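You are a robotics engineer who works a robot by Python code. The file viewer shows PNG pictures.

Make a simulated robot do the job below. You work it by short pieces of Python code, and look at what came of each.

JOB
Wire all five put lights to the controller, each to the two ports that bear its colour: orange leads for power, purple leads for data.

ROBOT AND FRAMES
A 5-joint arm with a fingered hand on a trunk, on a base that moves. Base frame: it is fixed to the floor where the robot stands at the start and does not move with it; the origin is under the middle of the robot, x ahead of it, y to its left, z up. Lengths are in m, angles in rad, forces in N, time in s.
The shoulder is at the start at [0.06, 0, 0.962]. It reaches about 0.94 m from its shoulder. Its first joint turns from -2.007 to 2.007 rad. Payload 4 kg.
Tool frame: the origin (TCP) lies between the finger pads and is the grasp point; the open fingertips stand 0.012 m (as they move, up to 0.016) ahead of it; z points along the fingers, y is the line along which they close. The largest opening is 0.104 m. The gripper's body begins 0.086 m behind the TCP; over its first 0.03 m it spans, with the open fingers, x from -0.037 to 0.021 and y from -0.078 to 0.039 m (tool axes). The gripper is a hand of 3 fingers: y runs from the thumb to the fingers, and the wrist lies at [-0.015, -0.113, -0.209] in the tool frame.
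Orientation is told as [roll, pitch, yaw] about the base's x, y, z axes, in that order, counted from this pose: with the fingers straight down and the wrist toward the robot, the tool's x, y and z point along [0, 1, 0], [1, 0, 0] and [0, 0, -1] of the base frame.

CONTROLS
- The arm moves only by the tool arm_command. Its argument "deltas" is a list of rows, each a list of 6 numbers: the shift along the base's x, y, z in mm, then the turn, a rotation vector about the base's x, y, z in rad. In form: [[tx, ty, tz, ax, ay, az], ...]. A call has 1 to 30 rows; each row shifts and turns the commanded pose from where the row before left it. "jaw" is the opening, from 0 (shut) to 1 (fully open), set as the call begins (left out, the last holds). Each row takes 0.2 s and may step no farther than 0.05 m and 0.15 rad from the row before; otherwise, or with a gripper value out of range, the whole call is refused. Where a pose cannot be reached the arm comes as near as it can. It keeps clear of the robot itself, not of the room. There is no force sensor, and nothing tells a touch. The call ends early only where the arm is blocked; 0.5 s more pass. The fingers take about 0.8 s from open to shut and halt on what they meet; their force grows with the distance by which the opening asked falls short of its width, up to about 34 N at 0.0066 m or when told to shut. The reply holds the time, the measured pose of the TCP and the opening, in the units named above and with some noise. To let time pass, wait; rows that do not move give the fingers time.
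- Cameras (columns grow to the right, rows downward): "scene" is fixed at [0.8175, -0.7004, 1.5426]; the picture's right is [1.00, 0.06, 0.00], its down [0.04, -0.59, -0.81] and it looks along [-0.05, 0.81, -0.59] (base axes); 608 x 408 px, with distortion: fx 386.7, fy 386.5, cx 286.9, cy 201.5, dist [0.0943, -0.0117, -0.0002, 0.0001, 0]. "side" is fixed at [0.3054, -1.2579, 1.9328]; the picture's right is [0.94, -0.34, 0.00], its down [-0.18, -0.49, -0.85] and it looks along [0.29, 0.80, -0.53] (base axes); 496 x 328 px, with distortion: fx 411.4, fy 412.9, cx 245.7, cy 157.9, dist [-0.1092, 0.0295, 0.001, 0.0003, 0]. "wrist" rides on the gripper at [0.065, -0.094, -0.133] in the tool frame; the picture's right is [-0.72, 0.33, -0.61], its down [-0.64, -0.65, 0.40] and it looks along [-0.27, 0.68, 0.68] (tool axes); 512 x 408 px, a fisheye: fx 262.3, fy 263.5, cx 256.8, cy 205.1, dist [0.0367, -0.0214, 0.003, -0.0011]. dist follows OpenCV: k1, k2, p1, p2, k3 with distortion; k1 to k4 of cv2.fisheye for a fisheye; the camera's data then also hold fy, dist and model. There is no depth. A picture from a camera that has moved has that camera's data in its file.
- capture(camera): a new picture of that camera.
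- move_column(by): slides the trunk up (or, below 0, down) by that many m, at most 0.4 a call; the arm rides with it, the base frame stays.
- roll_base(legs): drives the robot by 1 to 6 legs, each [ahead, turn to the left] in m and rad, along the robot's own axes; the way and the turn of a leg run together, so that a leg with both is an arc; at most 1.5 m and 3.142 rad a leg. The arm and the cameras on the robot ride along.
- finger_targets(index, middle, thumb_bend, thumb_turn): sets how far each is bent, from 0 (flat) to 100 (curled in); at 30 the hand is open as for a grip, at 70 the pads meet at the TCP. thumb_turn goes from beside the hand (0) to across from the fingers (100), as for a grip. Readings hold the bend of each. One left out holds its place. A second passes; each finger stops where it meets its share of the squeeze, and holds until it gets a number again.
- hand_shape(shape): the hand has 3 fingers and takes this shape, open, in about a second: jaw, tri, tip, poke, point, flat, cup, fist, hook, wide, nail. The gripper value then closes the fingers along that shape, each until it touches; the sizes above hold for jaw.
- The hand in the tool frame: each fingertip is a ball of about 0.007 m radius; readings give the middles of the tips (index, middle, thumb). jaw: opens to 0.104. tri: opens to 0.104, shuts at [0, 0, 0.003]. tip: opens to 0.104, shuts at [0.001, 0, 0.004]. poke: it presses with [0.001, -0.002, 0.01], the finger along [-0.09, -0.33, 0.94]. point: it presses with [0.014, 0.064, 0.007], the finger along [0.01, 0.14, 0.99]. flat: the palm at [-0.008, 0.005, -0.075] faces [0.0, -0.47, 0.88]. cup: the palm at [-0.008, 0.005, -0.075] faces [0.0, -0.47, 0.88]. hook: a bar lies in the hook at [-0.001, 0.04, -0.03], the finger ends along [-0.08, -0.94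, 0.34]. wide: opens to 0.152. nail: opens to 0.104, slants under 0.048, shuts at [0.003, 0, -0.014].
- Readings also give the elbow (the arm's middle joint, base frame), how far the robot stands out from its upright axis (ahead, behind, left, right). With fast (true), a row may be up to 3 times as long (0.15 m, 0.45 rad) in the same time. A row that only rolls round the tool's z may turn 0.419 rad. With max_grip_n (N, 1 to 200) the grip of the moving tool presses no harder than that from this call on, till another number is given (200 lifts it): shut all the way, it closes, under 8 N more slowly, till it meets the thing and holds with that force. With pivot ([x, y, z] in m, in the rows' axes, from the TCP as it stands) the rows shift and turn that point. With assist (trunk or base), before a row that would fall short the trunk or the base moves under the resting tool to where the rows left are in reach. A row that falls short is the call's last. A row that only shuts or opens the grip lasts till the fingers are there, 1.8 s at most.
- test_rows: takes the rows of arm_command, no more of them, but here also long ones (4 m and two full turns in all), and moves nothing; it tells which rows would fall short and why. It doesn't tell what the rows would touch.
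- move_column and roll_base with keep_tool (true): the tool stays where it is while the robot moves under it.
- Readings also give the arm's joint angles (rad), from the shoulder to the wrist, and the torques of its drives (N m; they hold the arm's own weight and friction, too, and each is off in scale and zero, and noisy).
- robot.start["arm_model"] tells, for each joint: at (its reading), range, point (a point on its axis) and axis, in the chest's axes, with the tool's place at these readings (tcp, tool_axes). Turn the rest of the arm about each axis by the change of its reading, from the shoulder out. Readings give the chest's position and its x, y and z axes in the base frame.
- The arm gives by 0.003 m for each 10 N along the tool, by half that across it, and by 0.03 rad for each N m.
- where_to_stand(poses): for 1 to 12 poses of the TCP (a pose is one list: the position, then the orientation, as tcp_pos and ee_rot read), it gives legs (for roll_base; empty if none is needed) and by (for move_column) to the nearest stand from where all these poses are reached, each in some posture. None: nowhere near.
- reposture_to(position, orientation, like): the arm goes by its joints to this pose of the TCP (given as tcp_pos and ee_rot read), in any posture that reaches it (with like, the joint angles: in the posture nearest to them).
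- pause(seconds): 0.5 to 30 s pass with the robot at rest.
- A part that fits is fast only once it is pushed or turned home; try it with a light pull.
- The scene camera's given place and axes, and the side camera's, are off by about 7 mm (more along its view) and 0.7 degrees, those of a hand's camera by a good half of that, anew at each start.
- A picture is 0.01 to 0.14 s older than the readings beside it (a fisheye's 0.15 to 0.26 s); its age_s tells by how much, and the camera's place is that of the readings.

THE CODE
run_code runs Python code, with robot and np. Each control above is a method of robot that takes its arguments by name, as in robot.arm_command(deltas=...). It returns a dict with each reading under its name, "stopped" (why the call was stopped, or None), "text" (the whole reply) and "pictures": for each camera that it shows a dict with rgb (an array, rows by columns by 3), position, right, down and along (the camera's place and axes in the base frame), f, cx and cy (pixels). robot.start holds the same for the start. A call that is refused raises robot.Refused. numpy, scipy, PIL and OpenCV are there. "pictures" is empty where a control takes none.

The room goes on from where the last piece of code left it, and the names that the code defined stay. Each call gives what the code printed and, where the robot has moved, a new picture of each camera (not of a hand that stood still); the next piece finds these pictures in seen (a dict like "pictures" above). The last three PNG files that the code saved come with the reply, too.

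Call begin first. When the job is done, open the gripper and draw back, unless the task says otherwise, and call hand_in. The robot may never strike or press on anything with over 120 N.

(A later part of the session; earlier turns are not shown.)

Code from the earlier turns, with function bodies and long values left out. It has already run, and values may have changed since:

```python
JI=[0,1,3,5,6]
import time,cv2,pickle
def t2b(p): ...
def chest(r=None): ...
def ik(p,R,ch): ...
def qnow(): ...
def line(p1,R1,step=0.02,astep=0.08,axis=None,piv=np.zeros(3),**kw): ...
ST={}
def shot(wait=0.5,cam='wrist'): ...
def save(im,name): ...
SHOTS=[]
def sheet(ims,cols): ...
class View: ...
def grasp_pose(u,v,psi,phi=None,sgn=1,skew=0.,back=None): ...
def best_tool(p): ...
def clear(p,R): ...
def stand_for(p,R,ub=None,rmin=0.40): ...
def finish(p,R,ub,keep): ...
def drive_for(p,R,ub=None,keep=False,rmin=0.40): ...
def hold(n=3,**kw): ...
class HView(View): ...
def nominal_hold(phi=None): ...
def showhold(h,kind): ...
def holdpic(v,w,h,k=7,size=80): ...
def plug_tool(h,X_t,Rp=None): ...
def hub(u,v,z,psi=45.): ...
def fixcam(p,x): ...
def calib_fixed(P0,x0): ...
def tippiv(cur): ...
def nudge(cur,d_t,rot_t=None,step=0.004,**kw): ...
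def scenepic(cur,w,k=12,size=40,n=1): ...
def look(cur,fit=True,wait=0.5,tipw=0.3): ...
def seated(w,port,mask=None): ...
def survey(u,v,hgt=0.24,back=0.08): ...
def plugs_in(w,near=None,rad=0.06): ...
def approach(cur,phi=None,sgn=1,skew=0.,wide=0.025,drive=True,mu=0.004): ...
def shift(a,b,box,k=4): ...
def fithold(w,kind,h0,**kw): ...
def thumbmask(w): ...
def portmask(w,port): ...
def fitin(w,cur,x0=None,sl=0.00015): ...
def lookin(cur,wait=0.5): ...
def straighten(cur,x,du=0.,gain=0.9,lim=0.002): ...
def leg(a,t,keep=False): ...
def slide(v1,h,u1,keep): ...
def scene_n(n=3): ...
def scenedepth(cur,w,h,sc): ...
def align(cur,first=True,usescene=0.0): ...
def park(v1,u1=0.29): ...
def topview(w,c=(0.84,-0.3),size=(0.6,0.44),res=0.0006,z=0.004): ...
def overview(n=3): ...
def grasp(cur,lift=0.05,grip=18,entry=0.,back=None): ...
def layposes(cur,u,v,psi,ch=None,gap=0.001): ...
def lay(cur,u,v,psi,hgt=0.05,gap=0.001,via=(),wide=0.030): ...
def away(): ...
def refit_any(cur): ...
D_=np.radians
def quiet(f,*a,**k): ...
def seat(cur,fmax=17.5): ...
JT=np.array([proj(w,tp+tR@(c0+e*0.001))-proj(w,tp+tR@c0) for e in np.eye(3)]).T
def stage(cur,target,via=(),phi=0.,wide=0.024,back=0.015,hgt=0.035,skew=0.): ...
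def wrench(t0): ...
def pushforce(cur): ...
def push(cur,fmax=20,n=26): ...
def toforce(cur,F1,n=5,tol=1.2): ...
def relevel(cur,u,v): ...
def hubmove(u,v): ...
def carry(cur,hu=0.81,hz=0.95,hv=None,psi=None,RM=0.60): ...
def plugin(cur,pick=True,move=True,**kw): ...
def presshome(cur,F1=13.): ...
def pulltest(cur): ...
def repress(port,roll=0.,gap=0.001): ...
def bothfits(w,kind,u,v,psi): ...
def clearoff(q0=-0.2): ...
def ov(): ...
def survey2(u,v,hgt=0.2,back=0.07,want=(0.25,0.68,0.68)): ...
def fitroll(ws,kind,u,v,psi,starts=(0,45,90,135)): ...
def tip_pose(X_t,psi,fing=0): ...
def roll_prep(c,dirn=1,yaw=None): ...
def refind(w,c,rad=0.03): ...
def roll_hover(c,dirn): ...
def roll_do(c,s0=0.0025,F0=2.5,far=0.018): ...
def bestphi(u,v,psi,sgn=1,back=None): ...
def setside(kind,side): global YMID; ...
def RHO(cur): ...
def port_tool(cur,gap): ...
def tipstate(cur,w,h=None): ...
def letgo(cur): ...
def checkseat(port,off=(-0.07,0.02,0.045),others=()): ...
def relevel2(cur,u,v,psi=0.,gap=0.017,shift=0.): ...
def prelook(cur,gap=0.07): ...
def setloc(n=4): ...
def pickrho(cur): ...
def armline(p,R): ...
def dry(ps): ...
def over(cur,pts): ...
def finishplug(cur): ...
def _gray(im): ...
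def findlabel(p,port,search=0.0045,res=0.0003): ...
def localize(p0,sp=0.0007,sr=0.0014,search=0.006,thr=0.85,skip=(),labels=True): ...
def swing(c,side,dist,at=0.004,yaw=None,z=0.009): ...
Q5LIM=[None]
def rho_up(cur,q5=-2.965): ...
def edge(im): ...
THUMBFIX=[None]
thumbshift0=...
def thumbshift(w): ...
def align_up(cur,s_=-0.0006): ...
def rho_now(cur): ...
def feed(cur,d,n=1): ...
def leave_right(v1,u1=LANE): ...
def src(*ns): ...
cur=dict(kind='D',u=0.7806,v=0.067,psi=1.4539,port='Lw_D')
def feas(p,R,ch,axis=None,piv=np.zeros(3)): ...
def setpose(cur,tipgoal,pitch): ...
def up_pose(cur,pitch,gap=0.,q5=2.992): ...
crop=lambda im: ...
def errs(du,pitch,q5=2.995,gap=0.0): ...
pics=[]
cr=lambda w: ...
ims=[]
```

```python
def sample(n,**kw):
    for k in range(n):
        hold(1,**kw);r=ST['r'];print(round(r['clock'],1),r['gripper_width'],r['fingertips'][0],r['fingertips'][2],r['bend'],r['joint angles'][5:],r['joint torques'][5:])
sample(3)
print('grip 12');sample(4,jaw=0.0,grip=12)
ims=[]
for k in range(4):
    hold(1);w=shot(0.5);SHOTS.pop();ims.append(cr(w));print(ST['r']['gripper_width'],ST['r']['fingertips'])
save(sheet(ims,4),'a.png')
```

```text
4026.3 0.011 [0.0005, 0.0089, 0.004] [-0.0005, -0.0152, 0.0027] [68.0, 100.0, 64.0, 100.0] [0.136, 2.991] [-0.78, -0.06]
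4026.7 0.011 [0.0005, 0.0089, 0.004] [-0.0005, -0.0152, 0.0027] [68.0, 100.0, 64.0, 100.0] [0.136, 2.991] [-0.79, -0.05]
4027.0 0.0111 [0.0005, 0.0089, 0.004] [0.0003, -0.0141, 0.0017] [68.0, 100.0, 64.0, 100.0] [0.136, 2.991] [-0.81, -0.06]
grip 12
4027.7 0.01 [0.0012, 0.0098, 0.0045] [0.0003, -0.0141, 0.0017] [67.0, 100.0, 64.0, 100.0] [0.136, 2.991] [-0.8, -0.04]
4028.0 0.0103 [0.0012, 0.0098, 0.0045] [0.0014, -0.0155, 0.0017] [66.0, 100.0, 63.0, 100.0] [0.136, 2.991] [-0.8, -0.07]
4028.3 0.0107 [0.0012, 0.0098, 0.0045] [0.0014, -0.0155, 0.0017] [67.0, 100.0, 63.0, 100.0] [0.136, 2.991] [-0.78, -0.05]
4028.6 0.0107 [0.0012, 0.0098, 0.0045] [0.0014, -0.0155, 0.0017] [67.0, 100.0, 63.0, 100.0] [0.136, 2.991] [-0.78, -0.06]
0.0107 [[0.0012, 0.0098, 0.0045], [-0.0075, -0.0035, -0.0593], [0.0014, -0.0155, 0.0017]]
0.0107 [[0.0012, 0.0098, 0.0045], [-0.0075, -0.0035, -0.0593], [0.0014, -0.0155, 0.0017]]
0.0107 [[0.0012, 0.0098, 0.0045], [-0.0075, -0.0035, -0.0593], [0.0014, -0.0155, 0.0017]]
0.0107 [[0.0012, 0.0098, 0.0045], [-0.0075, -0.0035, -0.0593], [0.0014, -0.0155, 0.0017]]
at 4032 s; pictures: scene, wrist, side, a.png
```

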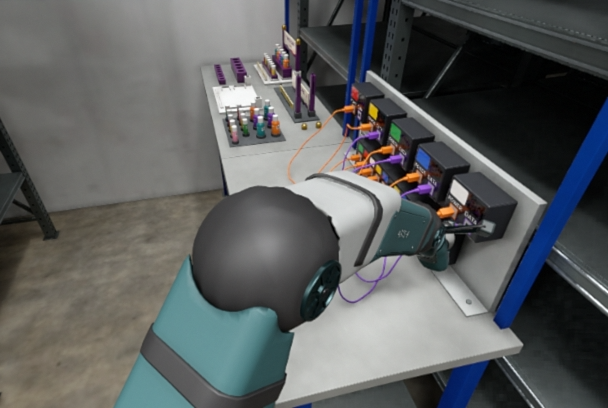

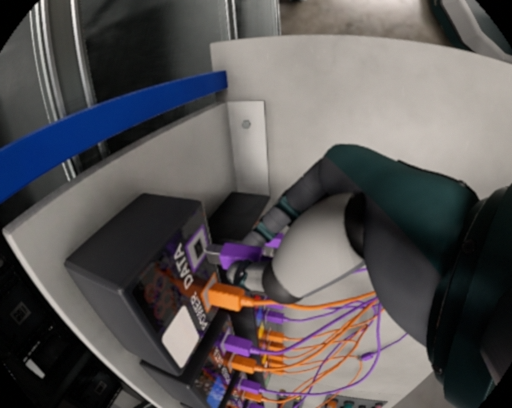

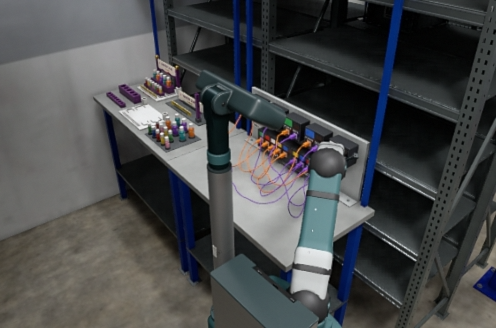

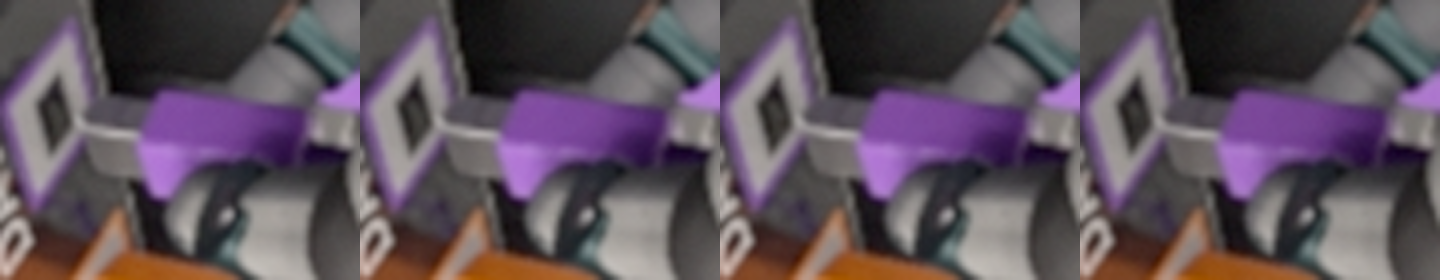

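```python
cur['near']=False
nudge(cur,[-0.008,0,0],step=0.003)
for k in range(4): w,h,v,tip,ang=look(cur,tipw=0.4);cur['h']=h;print(showhold(h,'D'),'thumb',np.round(w['thumb'][0],1),round(w['thumb'][1]*1000,2),round(w['thumb'][2],2))
save(holdpic(v,w,h,k=5,size=90),'a.png')
for pt in (-2,0,2): print(pt,errs(0,pt))
```

```text
tip [-15.96   0.67   1.21] ang [-0.8 -2.2  1. ] | by hand [-14.9   -0.36   0.48] | fit 4.3 n5 lag [ 1.  -3.   0.4] tq [-0.32, -18.46, -8.0, -0.79, -0.06] w 0.0107
shoulder [-0.95  5.19  5.41] tip [10.98  5.86  6.49] roll,pitch,yaw [ 8.1 -5.2  3.2] thumb [-3.3  8.6] -6.55 0.81
tip [-15.94   0.83   1.05] ang [-0.8 -1.9  1.3] | by hand [-15.89   0.71   1.18] | fit 4.3 n5 lag [ 1.  -3.   0.3] tq [-0.38, -18.47, -7.98, -0.79, -0.04] w 0.0107
shoulder [-0.98  5.13  5.33] tip [10.96  5.76  6.34] roll,pitch,yaw [ 8.1 -4.8  3. ] thumb [-3.3  8.6] -6.55 0.81
tip [-15.9    0.8    1.08] ang [-0.9 -2.   1.1] | by hand [-15.95   0.85   1.04] | fit 4.4 n5 lag [ 1.  -3.   0.3] tq [-0.44, -18.47, -8.04, -0.8, -0.05] w 0.0107
shoulder [-0.94  5.14  5.36] tip [11.    5.79  6.41] roll,pitch,yaw [ 8.  -5.   3.1] thumb [-3.3  8.6] -6.54 0.81
tip [-15.93   0.76   1.16] ang [-0.8 -2.1  1.1] | by hand [-15.91   0.8    1.09] | fit 4.4 n5 lag [ 1.  -3.   0.3] tq [-0.35, -18.48, -7.92, -0.78, -0.05] w 0.0107
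shoulder [-0.96  5.18  5.4 ] tip [10.98  5.85  6.46] roll,pitch,yaw [ 8.1 -5.1  3.2] thumb [-3.3  8.6] -6.55 0.81
-2 (array([-0.9, -2. ,  0. ]), array([0.153, 0.019]))
0 (array([-2.3,  0. ,  0. ]), array([0.156, 0.018]))
2 (array([-3.8,  2. ,  0. ]), array([0.158, 0.018]))
at 4035 s; pictures: scene, wrist, side, a.png
```

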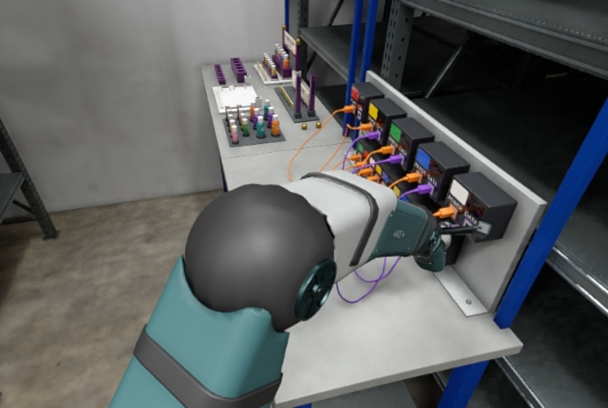

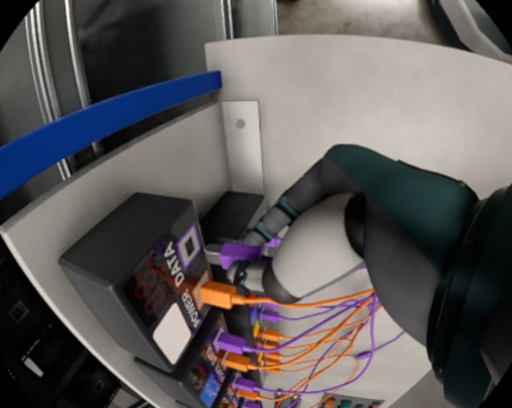

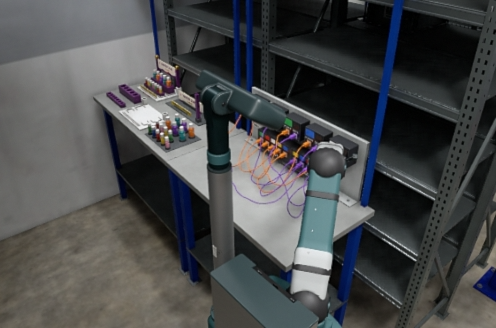

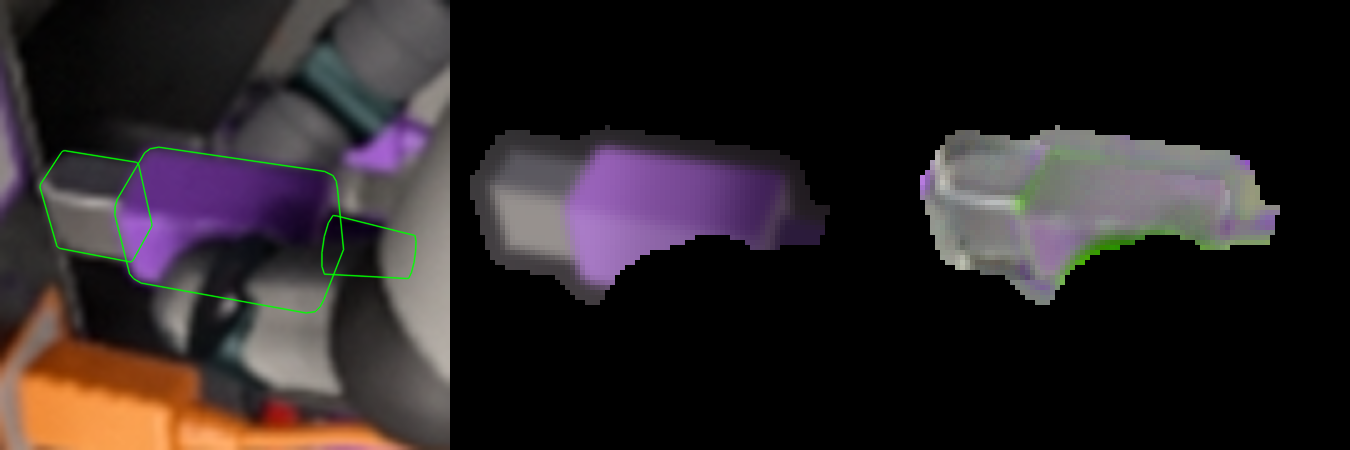

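```python
THUMBFIX[0]=(0.0,-4.1)
for k in range(3): w,h,v,tip,ang=look(cur,tipw=0.4);cur['h']=h;print(showhold(h,'D'))
setpose(cur,[-0.010,0,0],-1.0)
for k in range(2): w,h,v,tip,ang=look(cur,tipw=0.4);cur['h']=h;print(showhold(h,'D'))
a=holdpic(v,w,h,k=5,size=90)
cur['near']=True;goal=np.array([-0.003,0,0])
for i in range(4):
    nudge(cur,(goal-tip)*([1,1,1] if i==0 else [0.6,0.6,0.6]))
    w,_,v,tip,ang=look(cur,fit=False)
    if np.abs((tip-goal)[1:]).max()<0.0004: break
cur.pop('x',None);cur['tip']=tip
b=cv2.resize((255*(w['rgb'][215:290,180:270]/255.)**0.7).astype(np.uint8),None,fx=6,fy=6,interpolation=cv2.INTER_CUBIC)
save(np.hstack([a,b]),'a.png');print(qnow())
```

```text
tip [-14.58   2.52  -0.43] ang [-1.  -3.7  0. ] | by hand [-15.91   0.77   1.14] | fit 3.7 n5 lag [ 1.  -3.   0.3] tq [-0.31, -18.5, -8.0, -0.79, -0.06] w 0.0107
shoulder [0.63 3.62 3.3 ] tip [12.52  4.59  4.62] roll,pitch,yaw [ 7.7 -6.3  4.6]
tip [-14.54   2.49  -0.47] ang [-1.2 -3.7 -0.2] | by hand [-14.58   2.49  -0.43] | fit 3.8 n5 lag [ 1.  -3.   0.3] tq [-0.36, -18.49, -7.99, -0.78, -0.05] w 0.0107
shoulder [0.68 3.6  3.26] tip [12.56  4.56  4.62] roll,pitch,yaw [ 7.5 -6.5  4.6]
tip [-14.52   2.51  -0.48] ang [-1.2 -3.7 -0.2] | by hand [-14.53   2.49  -0.47] | fit 3.9 n5 lag [ 1.  -3.   0.3] tq [-0.37, -18.56, -8.07, -0.75, -0.04] w 0.0107
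shoulder [0.69 3.6  3.25] tip [12.57  4.54  4.61] roll,pitch,yaw [ 7.5 -6.5  4.6]
tip [-10.52  -0.08  -0.22] ang [-2.6 -0.3 -1.1] | by hand [-11.09  -0.29   0.11] | fit 4.4 n4 lag [-0.1 -3.2  0.5] tq [-0.38, -18.76, -8.18, -0.77, -0.04] w 0.0101
shoulder [1.29 3.51 2.94] tip [13.18  4.3   4.39] roll,pitch,yaw [ 8.1 -7.   3.8]
tip [-10.35   0.19  -0.51] ang [-2.6  0.  -0.9] | by hand [-10.39   0.07  -0.37] | fit 4.5 n5 lag [ 0.1 -3.1  0.3] tq [-0.4, -18.66, -8.13, -0.75, -0.05] w 0.0101
shoulder [1.35 3.45 2.84] tip [13.24  4.19  4.25] roll,pitch,yaw [ 8.2 -6.8  3.6]
tip [-2.24 -0.18 -0.09] ang [-2.8 -0.  -1.2] | by hand [-2.24 -0.18 -0.09] | fit 0.0 n2 lag [ 0.8 -3.1  0.3] tq [-0.61, -18.52, -8.43, -0.78, 0.0] w 0.0101
[-0.588  0.593  1.553  0.248  2.993]
at 4040 s; pictures: scene, wrist, side, a.png
```

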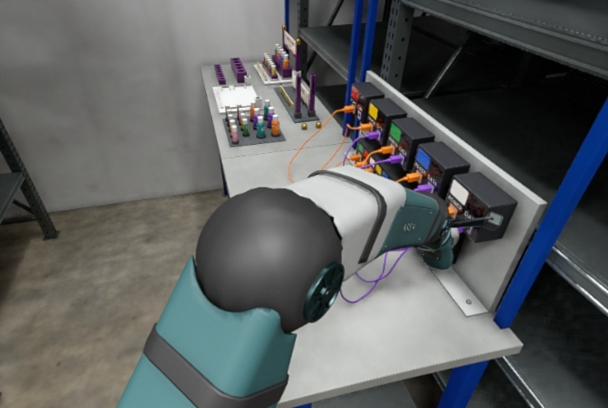

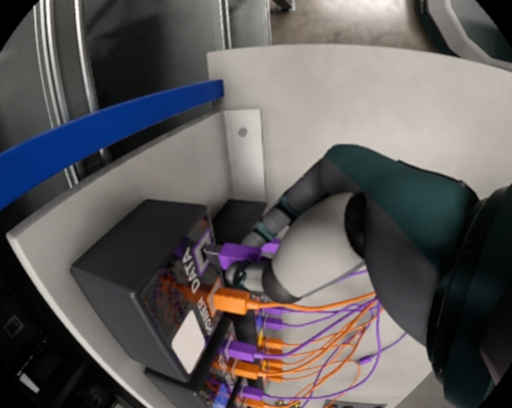

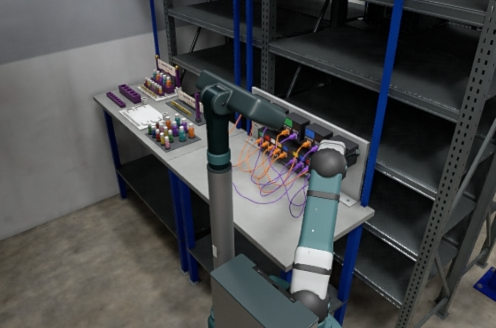

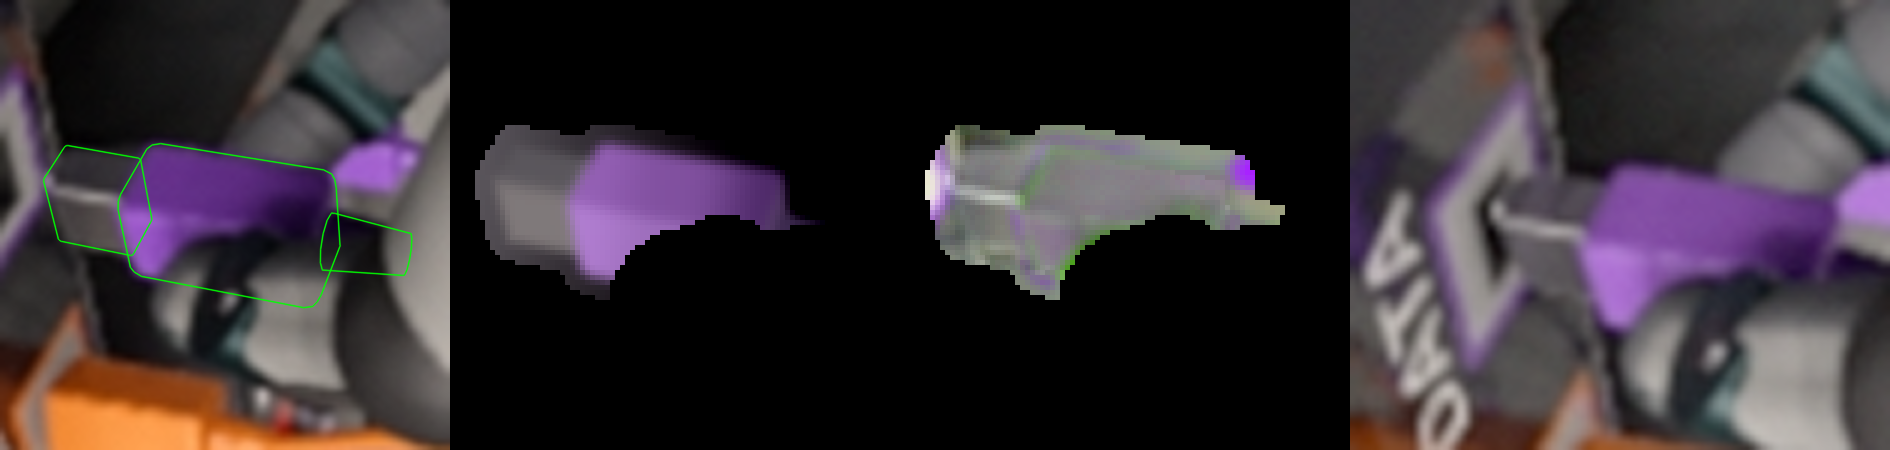

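```python
for k in range(2): w,_,v,tip,ang=look(cur,fit=False)
cur['t0']=np.array([-0.38,-18.68,-8.15,-0.76,-0.05]);pics=[]
print(wrench(cur['t0']))
w=feed(cur,[0.0008,0,0],7)
save(sheet(pics,4),'a.png');print(ST['r']['fingertips'],ST['r']['gripper_width'])
```

```text
tip [-2.22  0.04 -0.29] ang [-2.8 -0.  -1.2] | by hand [-2.22  0.04 -0.29] | fit 0.0 n2 lag [ 0.8 -2.9  0.1] tq [-0.47, -18.96, -8.23, -0.73, -0.04] w 0.0101
tip [-2.27 -0.02 -0.25] ang [-2.8 -0.  -1.2] | by hand [-2.27 -0.02 -0.25] | fit 0.0 n2 lag [ 0.8 -3.   0.1] tq [-0.37, -18.97, -8.14, -0.73, -0.04] w 0.0101
[-0.624  -0.4724  0.4541]
by hand [-2.2   0.06 -0.29] F [-0.4 -0.4  0.3]
by hand [-0.49  0.79 -0.57] F [-0.4 -0.3  0.4]
by hand [-0.38 -0.94 -0.07] F [-0.4 -0.5  0.5]
by hand [ 1.16  0.71 -0.88] F [ 0.1 -0.2  0.6]
by hand [ 1.22  0.74 -0.93] F [ 0.4 -0.1  0.4]
by hand [ 1.59  0.17 -0.47] F [ 0.7 -0.3  0.4]
by hand [ 2.14  0.33 -0.85] F [ 1.5 -0.3  0.4]
[[0.0007, 0.0094, 0.0035], [-0.0074, -0.003, -0.0581], [0.0013, -0.0139, 0.0023]] 0.0101
at 4048 s; pictures: scene, wrist, side, a.png
```

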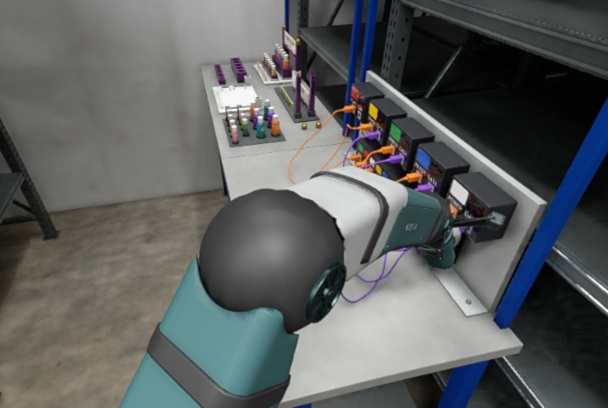

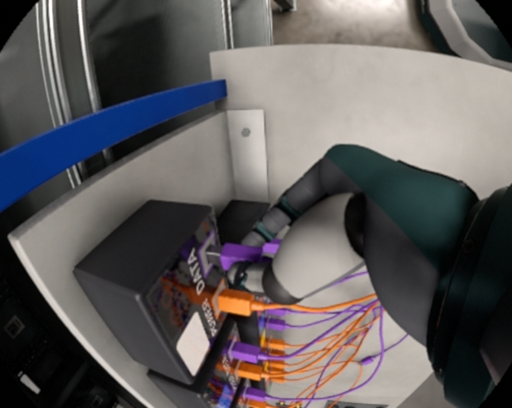

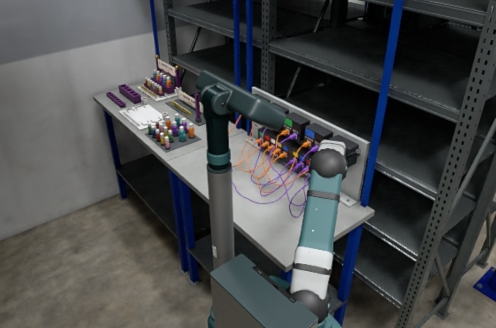

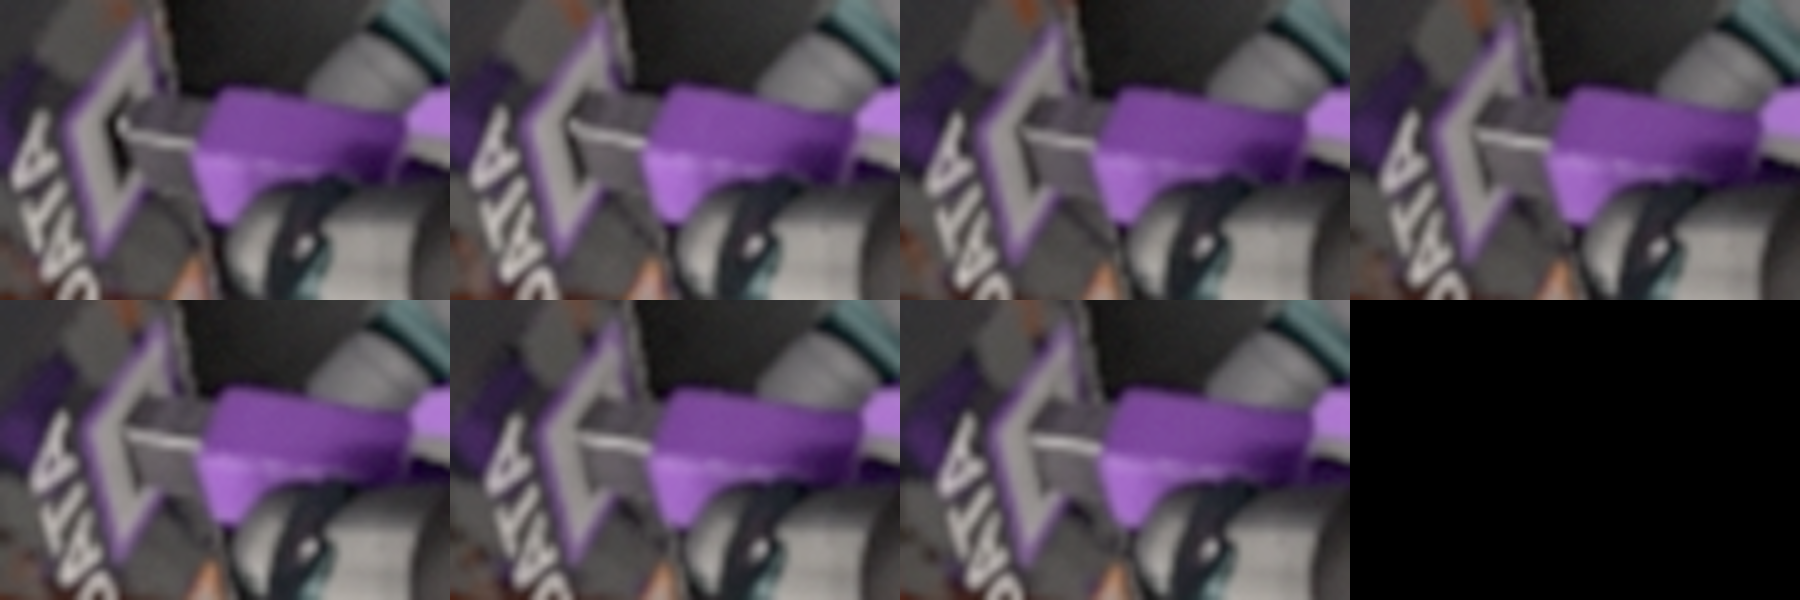

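```python
pics=[]
w=feed(cur,[0.001,0,0],3)
w,x,v=lookin(cur)
hold(2,jaw=0.0,grip=16)
w,x,v=lookin(cur);w,x,v=lookin(cur)
save(sheet(pics,4),'a.png');save(holdpic(v,w,cur['h'],k=5,size=90),'b.png');print(ST['r']['fingertips'],wrench(cur['t0']))
```

```text
by hand [2.22 0.08 0.02] F [4.1 0.3 0.3]
depth 1.39 off [-0.01 -0.  ] ang [-3.2 -0.8 -1.4] F 4.4 fit 3.3 | ymid-thumb 2.30 thumb -4.10 | hold shoulder [0.51 3.2  2.79] tip [12.39  4.09  4.26] roll,pitch,yaw [ 7.8 -7.   4.3] w 0.01
depth -1.69 off [0.02 0.02] ang [-6.3  1.4 -3.6] F 1.4 fit 3.6 | ymid-thumb 0.30 thumb -4.10 | hold shoulder [-4.77  4.17  2.6 ] tip [7.08 4.54 4.46] roll,pitch,yaw [ 5.1 -8.9  1.8] w 0.0066
depth -1.61 off [0.02 0.02] ang [-9.7  2.6 -4.3] F 1.5 fit 3.8 | ymid-thumb 0.66 thumb -4.10 | hold shoulder [-3.68  3.47  1.26] tip [8.16 3.59 3.25] roll,pitch,yaw [ 1.7 -9.5  0.5] w 0.0077
[[0.0011, 0.0087, 0.0039], [-0.0079, -0.0028, -0.0581], [-0.0039, -0.0141, 0.0028]] [ 1.5361 -0.2147  0.4714]
at 4052 s; pictures: scene, wrist, side, a.png, b.png
```

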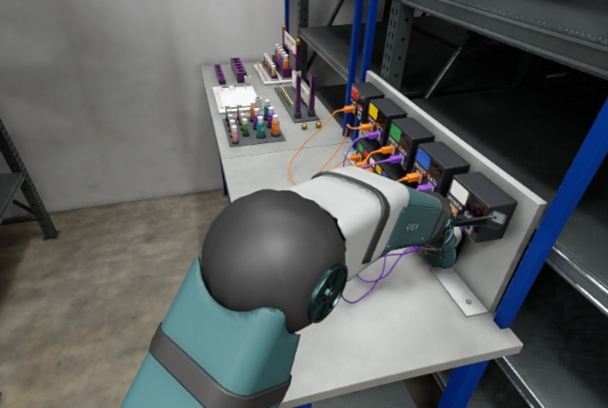

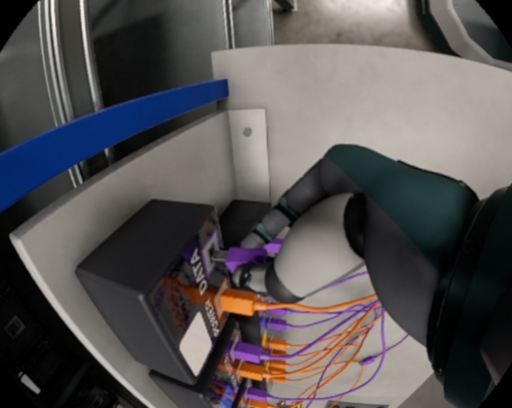

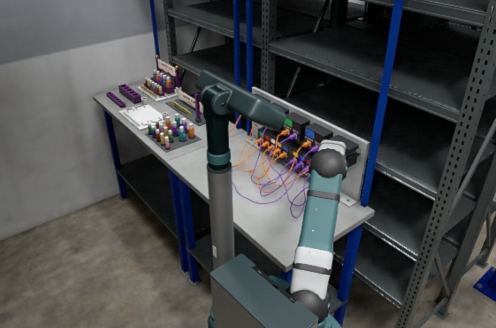

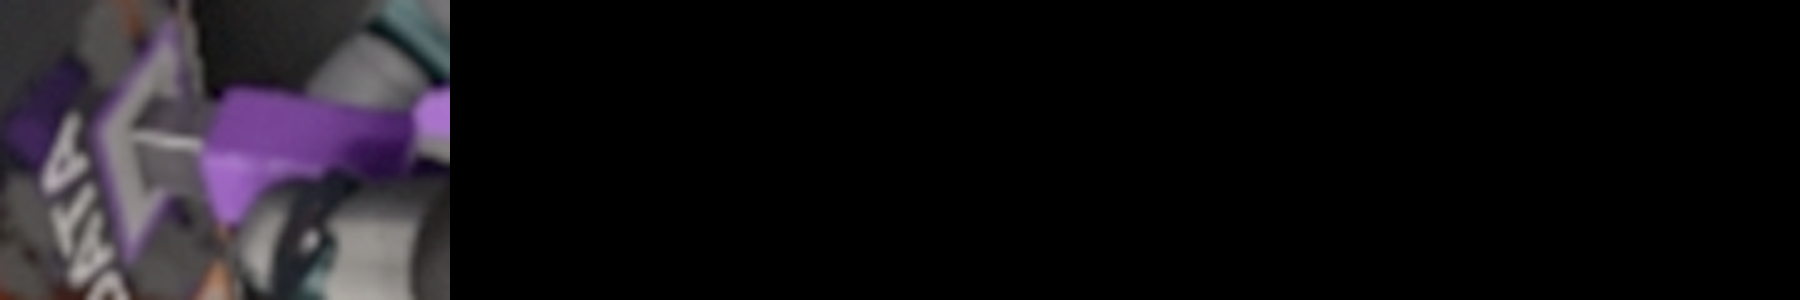

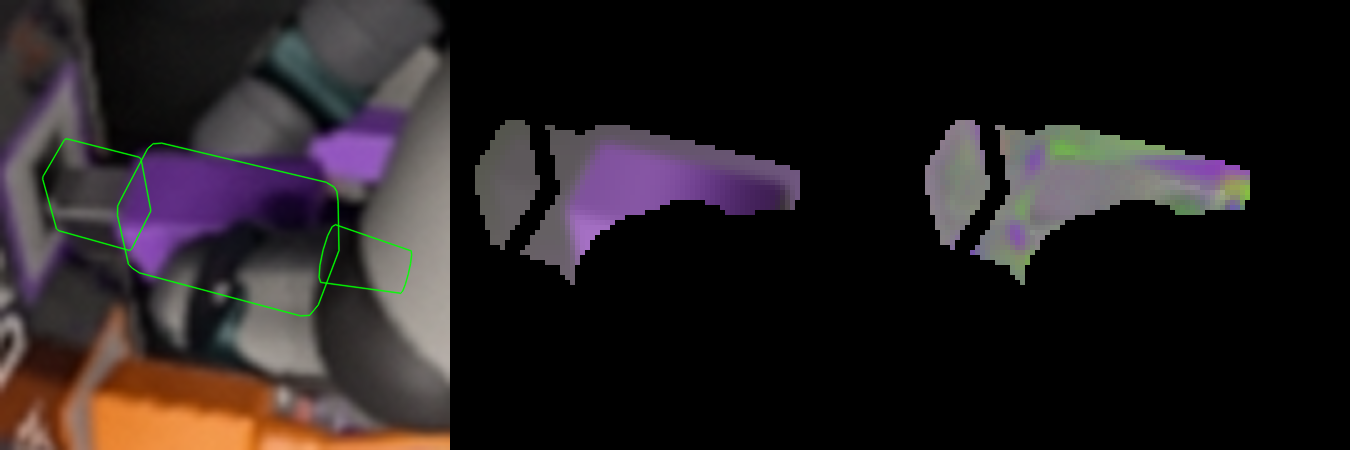

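```python
sample(3,jaw=0.0,grip=10)
ims=[]
w=shot(0.5);SHOTS.pop();ims.append(cr(w))
nudge(cur,[-0.015,0,0],step=0.003)
for k in range(3):
    hold(1);w=shot(0.5);SHOTS.pop();ims.append(cr(w));print(ST['r']['gripper_width'],ST['r']['fingertips'])
save(sheet(ims,4),'a.png')
cur['near']=False
for k in range(3): w,h,v,tip,ang=look(cur,tipw=0.4);cur['h']=h;print(showhold(h,'D'))
save(holdpic(v,w,h,k=5,size=90),'b.png')
```

```text
4052.8 0.0093 [0.0011, 0.0087, 0.0039] [-0.0034, -0.0139, 0.0024] [67.0, 100.0, 64.0, 100.0] [0.257, 2.988] [-0.98, 0.01]
4053.5 0.0087 [0.001, 0.0098, 0.0046] [-0.0016, -0.0151, 0.0034] [67.0, 100.0, 64.0, 100.0] [0.257, 2.988] [-0.91, 0.0]
4054.2 0.0086 [0.001, 0.0092, 0.004] [-0.0031, -0.0136, 0.0015] [67.0, 100.0, 64.0, 100.0] [0.257, 2.988] [-0.81, -0.03]
0.0101 [[0.0015, 0.0098, 0.004], [-0.0083, -0.0029, -0.0571], [-0.0017, -0.0151, 0.0023]]
0.0101 [[0.0015, 0.0098, 0.004], [-0.0083, -0.0029, -0.0571], [-0.0017, -0.0151, 0.0023]]
0.0101 [[0.0015, 0.0098, 0.004], [-0.0083, -0.0029, -0.0571], [-0.0017, -0.0151, 0.0023]]
tip [-14.78   4.16  -1.25] ang [-8.9  0.8  5.5] | by hand [-15.38  -0.19  -0.73] | fit 4.3 n5 lag [ 1.3 -3.6  0. ] tq [-0.41, -18.58, -8.15, -0.7, -0.05] w 0.0101
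shoulder [-2.79  3.11 -1.08] tip [ 9.18  3.96 -1.03] roll,pitch,yaw [ 1.9 -0.3  4.1]
tip [-14.85   5.    -1.78] ang [-8.5  2.1  7.7] | by hand [-14.8    4.18  -1.24] | fit 4.3 n5 lag [ 1.2 -3.6  0. ] tq [-0.44, -18.7, -8.06, -0.74, -0.06] w 0.0101
shoulder [-2.73  2.92 -1.48] tip [ 9.24  3.59 -1.94] roll,pitch,yaw [2.2 2.2 3.2]
tip [-14.87   5.25  -2.01] ang [-8.3  2.6  8.4] | by hand [-14.84   4.98  -1.79] | fit 4.2 n5 lag [ 1.2 -3.6  0. ] tq [-0.35, -18.67, -8.08, -0.73, -0.05] w 0.0101
shoulder [-2.71  2.84 -1.62] tip [ 9.26  3.42 -2.24] roll,pitch,yaw [2.4 3.  2.8]
at 4060 s; pictures: scene, wrist, side, a.png, b.png
```

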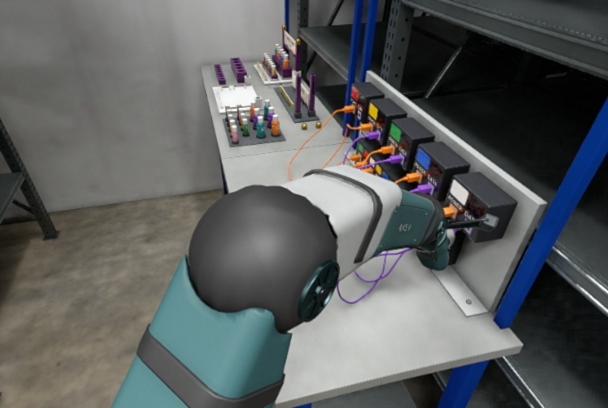

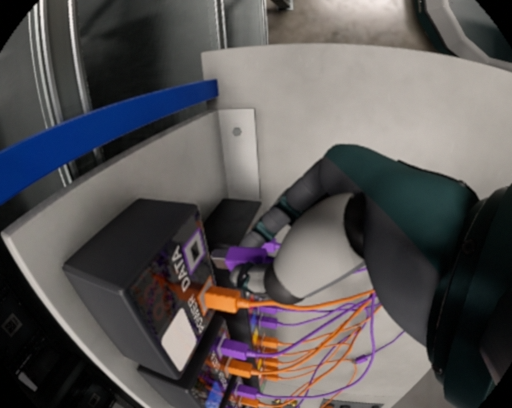

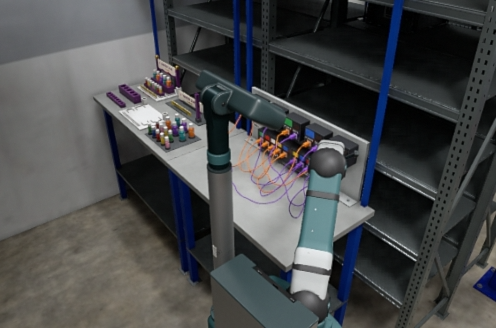

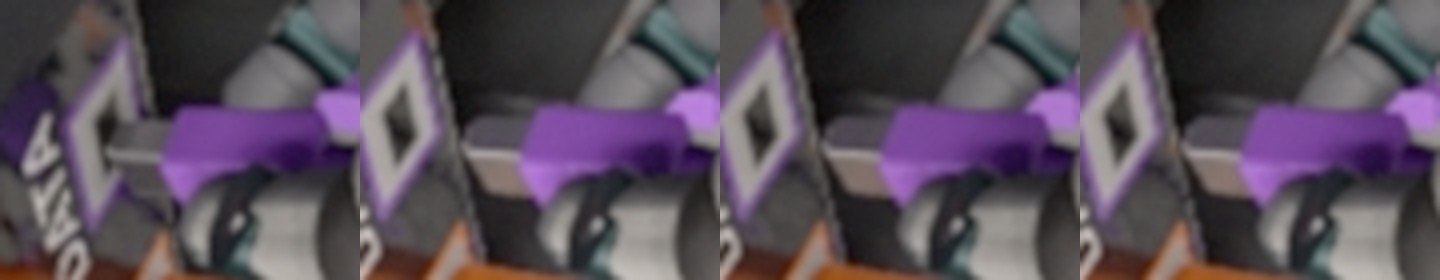

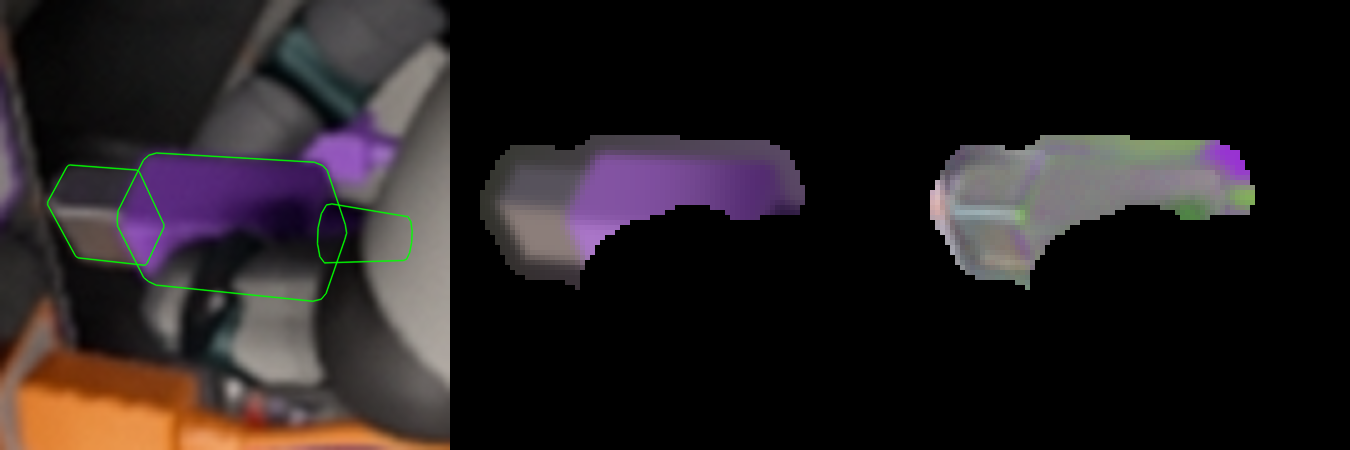

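```python
nudge(cur,[-0.012,0,0],step=0.004)
hold(2,jaw=0.0,grip=11)
for k in range(4): w,h,v,tip,ang=look(cur,tipw=0.4);cur['h']=h;print(showhold(h,'D'),np.round(thumbshift0(w)[0],1),ST['r']['fingertips'])
save(holdpic(v,w,h,k=5,size=90),'b.png')
for du in (0,-0.05,-0.1):
    for pt in (-3,0): print(du,pt,errs(du,pt))
for pt in (-3,0):
    b=up_pose(cur,pt);print(pt,b[2],np.round(b[3],3),round(b[4],3))
print(JT)
```

```text
tip [-27.98   6.17  -2.12] ang [-8.5  3.2 10. ] | by hand [-28.08   5.72  -1.89] | fit 3.5 n5 lag [ 0.1 -3.2  0.2] tq [-0.39, -18.17, -8.04, -0.74, -0.05] w 0.0101
shoulder [-2.55  2.76 -1.9 ] tip [ 9.41  3.29 -2.72] roll,pitch,yaw [2.  3.9 2.5] [-0.3 10. ] [[0.0015, 0.0098, 0.004], [-0.0083, -0.0029, -0.0571], [-0.0017, -0.0151, 0.0023]]
tip [-27.82   6.41  -2.35] ang [-8.6  3.2 10.1] | by hand [-27.82   6.36  -2.3 ] | fit 3.5 n5 lag [ 0.2 -3.1  0. ] tq [-0.38, -18.3, -8.04, -0.73, -0.06] w 0.0101
shoulder [-2.54  2.74 -1.94] tip [ 9.42  3.26 -2.78] roll,pitch,yaw [1.9 4.  2.5] [-0.3 10. ] [[0.0015, 0.0098, 0.004], [-0.0083, -0.0029, -0.0571], [-0.0017, -0.0151, 0.0023]]
tip [-27.82   6.43  -2.4 ] ang [-8.5  3.3 10.3] | by hand [-27.83   6.39  -2.35] | fit 3.5 n5 lag [ 0.2 -3.1  0. ] tq [-0.26, -18.19, -8.06, -0.74, -0.06] w 0.0101
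shoulder [-2.52  2.71 -1.95] tip [ 9.44  3.21 -2.83] roll,pitch,yaw [1.9 4.2 2.4] [-0.3 10. ] [[0.0015, 0.0098, 0.004], [-0.0083, -0.0029, -0.0571], [-0.0017, -0.0151, 0.0023]]
tip [-27.84   6.47  -2.41] ang [-8.5  3.4 10.3] | by hand [-27.83   6.42  -2.39] | fit 3.6 n5 lag [ 0.2 -3.1  0. ] tq [-0.37, -18.18, -8.1, -0.73, -0.05] w 0.0101
shoulder [-2.52  2.71 -1.99] tip [ 9.44  3.21 -2.88] roll,pitch,yaw [1.9 4.3 2.4] [-0.3 10. ] [[0.0015, 0.0098, 0.004], [-0.0083, -0.0029, -0.0571], [-0.0017, -0.0151, 0.0023]]
0 -3 (array([-5.5, -3. ,  8.4]), array([0.153, 0.016]))
0 0 (array([-7. ,  0. ,  8.5]), array([0.157, 0.017]))
-0.05 -3 (array([-5.5, -3. ,  6.5]), array([0.153, 0.017]))
-0.05 0 (array([-7. , -0. ,  6.5]), array([0.157, 0.017]))
-0.1 -3 (array([-5.5, -3. ,  4.8]), array([0.153, 0.017]))
-0.1 0 (array([-7. , -0. ,  4.8]), array([0.157, 0.017]))
-3 84.25 [ 0.335 -0.748] 0.502
0 82.75 [ 0.335 -0.747] 0.512
[[-1.182   0.5702 -0.9061]
 [-0.8981 -1.2657  0.3544]]
at 4064 s; pictures: scene, wrist, side, b.png
```

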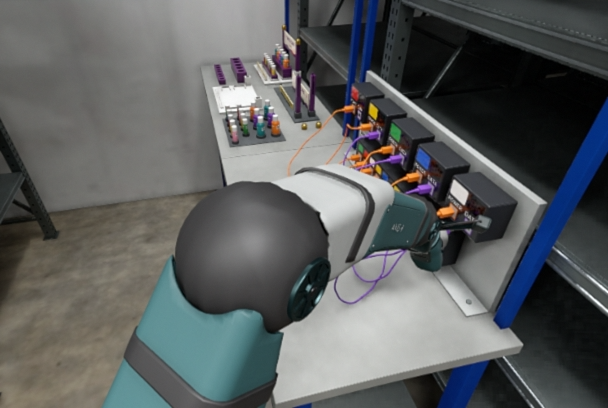

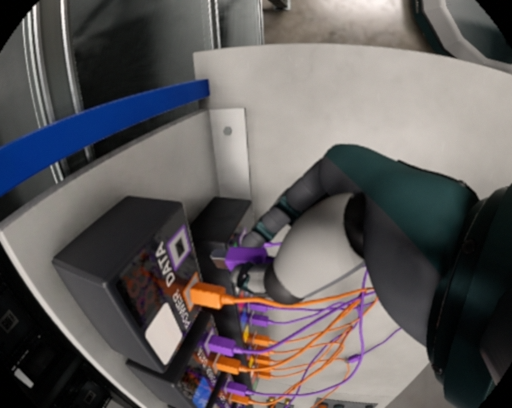

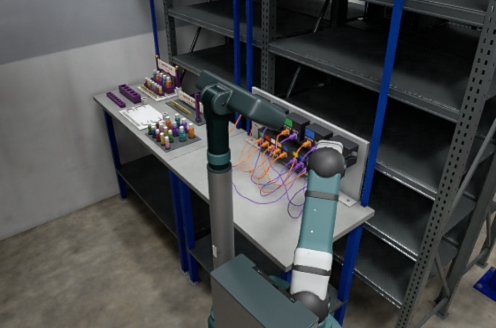

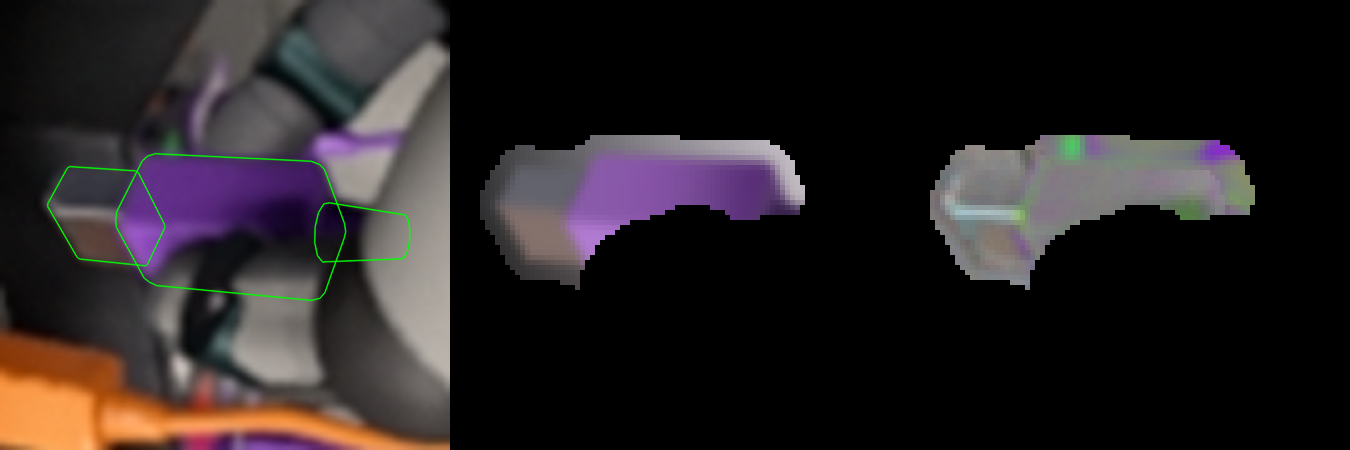

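```python
pc,Rc=ST['cmd'];line(pc+t2b([-0.09,0,0.01]),Rc,step=0.015)
Q5LIM[0]=None;SHADE[0]=False;THUMBFIX[0]=None;cur['near']=False
hub(0.75,-0.47,1.08,55.)
p,R=grasp_pose(0.745,-0.03,D_(88),D_(55))
print(stand_for(p,R,rmin=0.38))
leg(-0.075,0,True)
drive_for(p,R,keep=True)
hub(0.735,-0.25,1.05,75.);hub(0.735,-0.08,0.97,88.)
w=localize(shot());SHOTS.pop()
h,e,v,sd=fithold(w,'D',cur['h'],sy=0.0001,tipw=0.3);print(showhold(h,'D'),e,ST['r']['fingertips'],ST['r']['gripper_width'])
save(holdpic(v,w,h,k=5,size=90)[:,:450],'a.png')
save(topview(w,c=(0.82,-0.1),size=(0.6,0.4)),'b.png')
```

```text
(np.float64(0.29), np.float64(-0.503811823573445))
stand [ 0.2823 -0.5103 -0.0381] wanted 0.283 -0.510 az err deg -0.17
shoulder [-2.77  2.99 -1.88] tip [ 9.13  3.73 -3.18] roll,pitch,yaw [-2.5  6.2  3.6] 4.118769876540611 [[0.0016, 0.0098, 0.0041], [-0.0083, -0.0029, -0.0571], [-0.0022, -0.0154, 0.0017]] 0.0102
at 4112 s; pictures: scene, wrist, side, a.png, b.png
```

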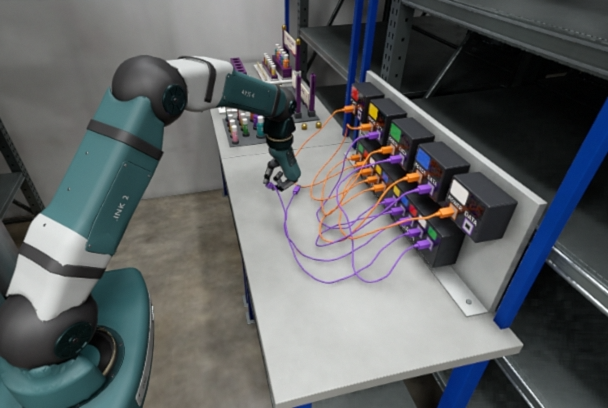

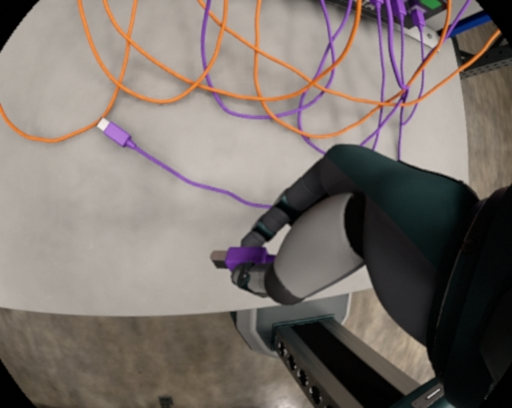

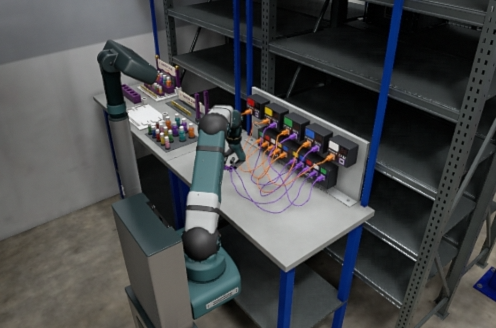

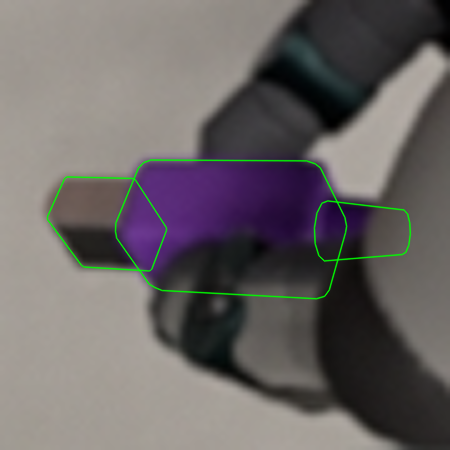

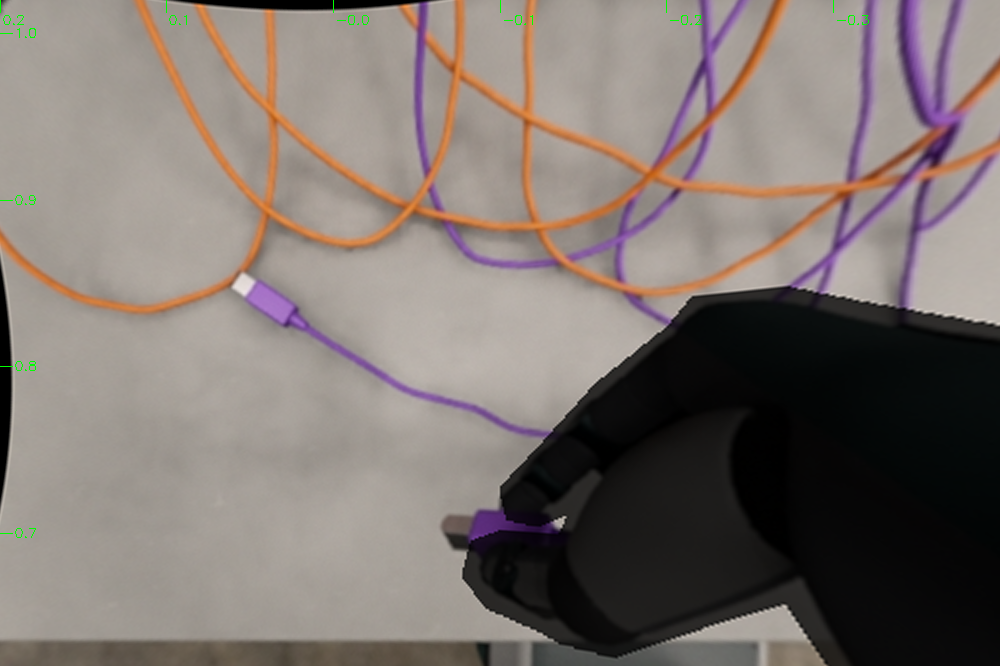

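```python
cur['h']=h
p,R=layposes(cur,0.733,-0.022,D_(89));print(clear(p,R),ik(p,R,chest()))
w=lay(cur,0.733,-0.022,D_(89),hgt=0.03)
setside('D',0)
P=plugs_in(w,(0.74,-0.02),0.08)
for c in P: r_,im=bothfits(w,'D',c['u'],c['v'],c['psi'])
save(topview(w,c=(0.80,-0.12),size=(0.6,0.36)),'b.png')
```

```text
lay: roll, pitch [ 3.4 -0.3]
(np.float64(0.0016678641138533346), np.float64(0.27124569617785976)) (array([-0.8489,  0.8158,  2.0511, -0.8033,  1.3191]), np.float64(0.42399896765275724))
lay: roll, pitch [ 3.4 -0.3]
look q [-0.8443  0.4383  1.8058  1.0733  1.2563] cam [ 0.6675 -0.0915  1.1165] dist 0.284 dir [0.4727 0.6432 0.6024] clear [0.09  0.338]
D u 0.7406 v -0.0249 psi 55.8 fit 3.8
D flat [ 0.7406 -0.0249  0.9732] 3.82 | side [ 0.7402 -0.0252  0.9835] 3.42 psi 56
at 4129 s; pictures: scene, wrist, side, b.png
```

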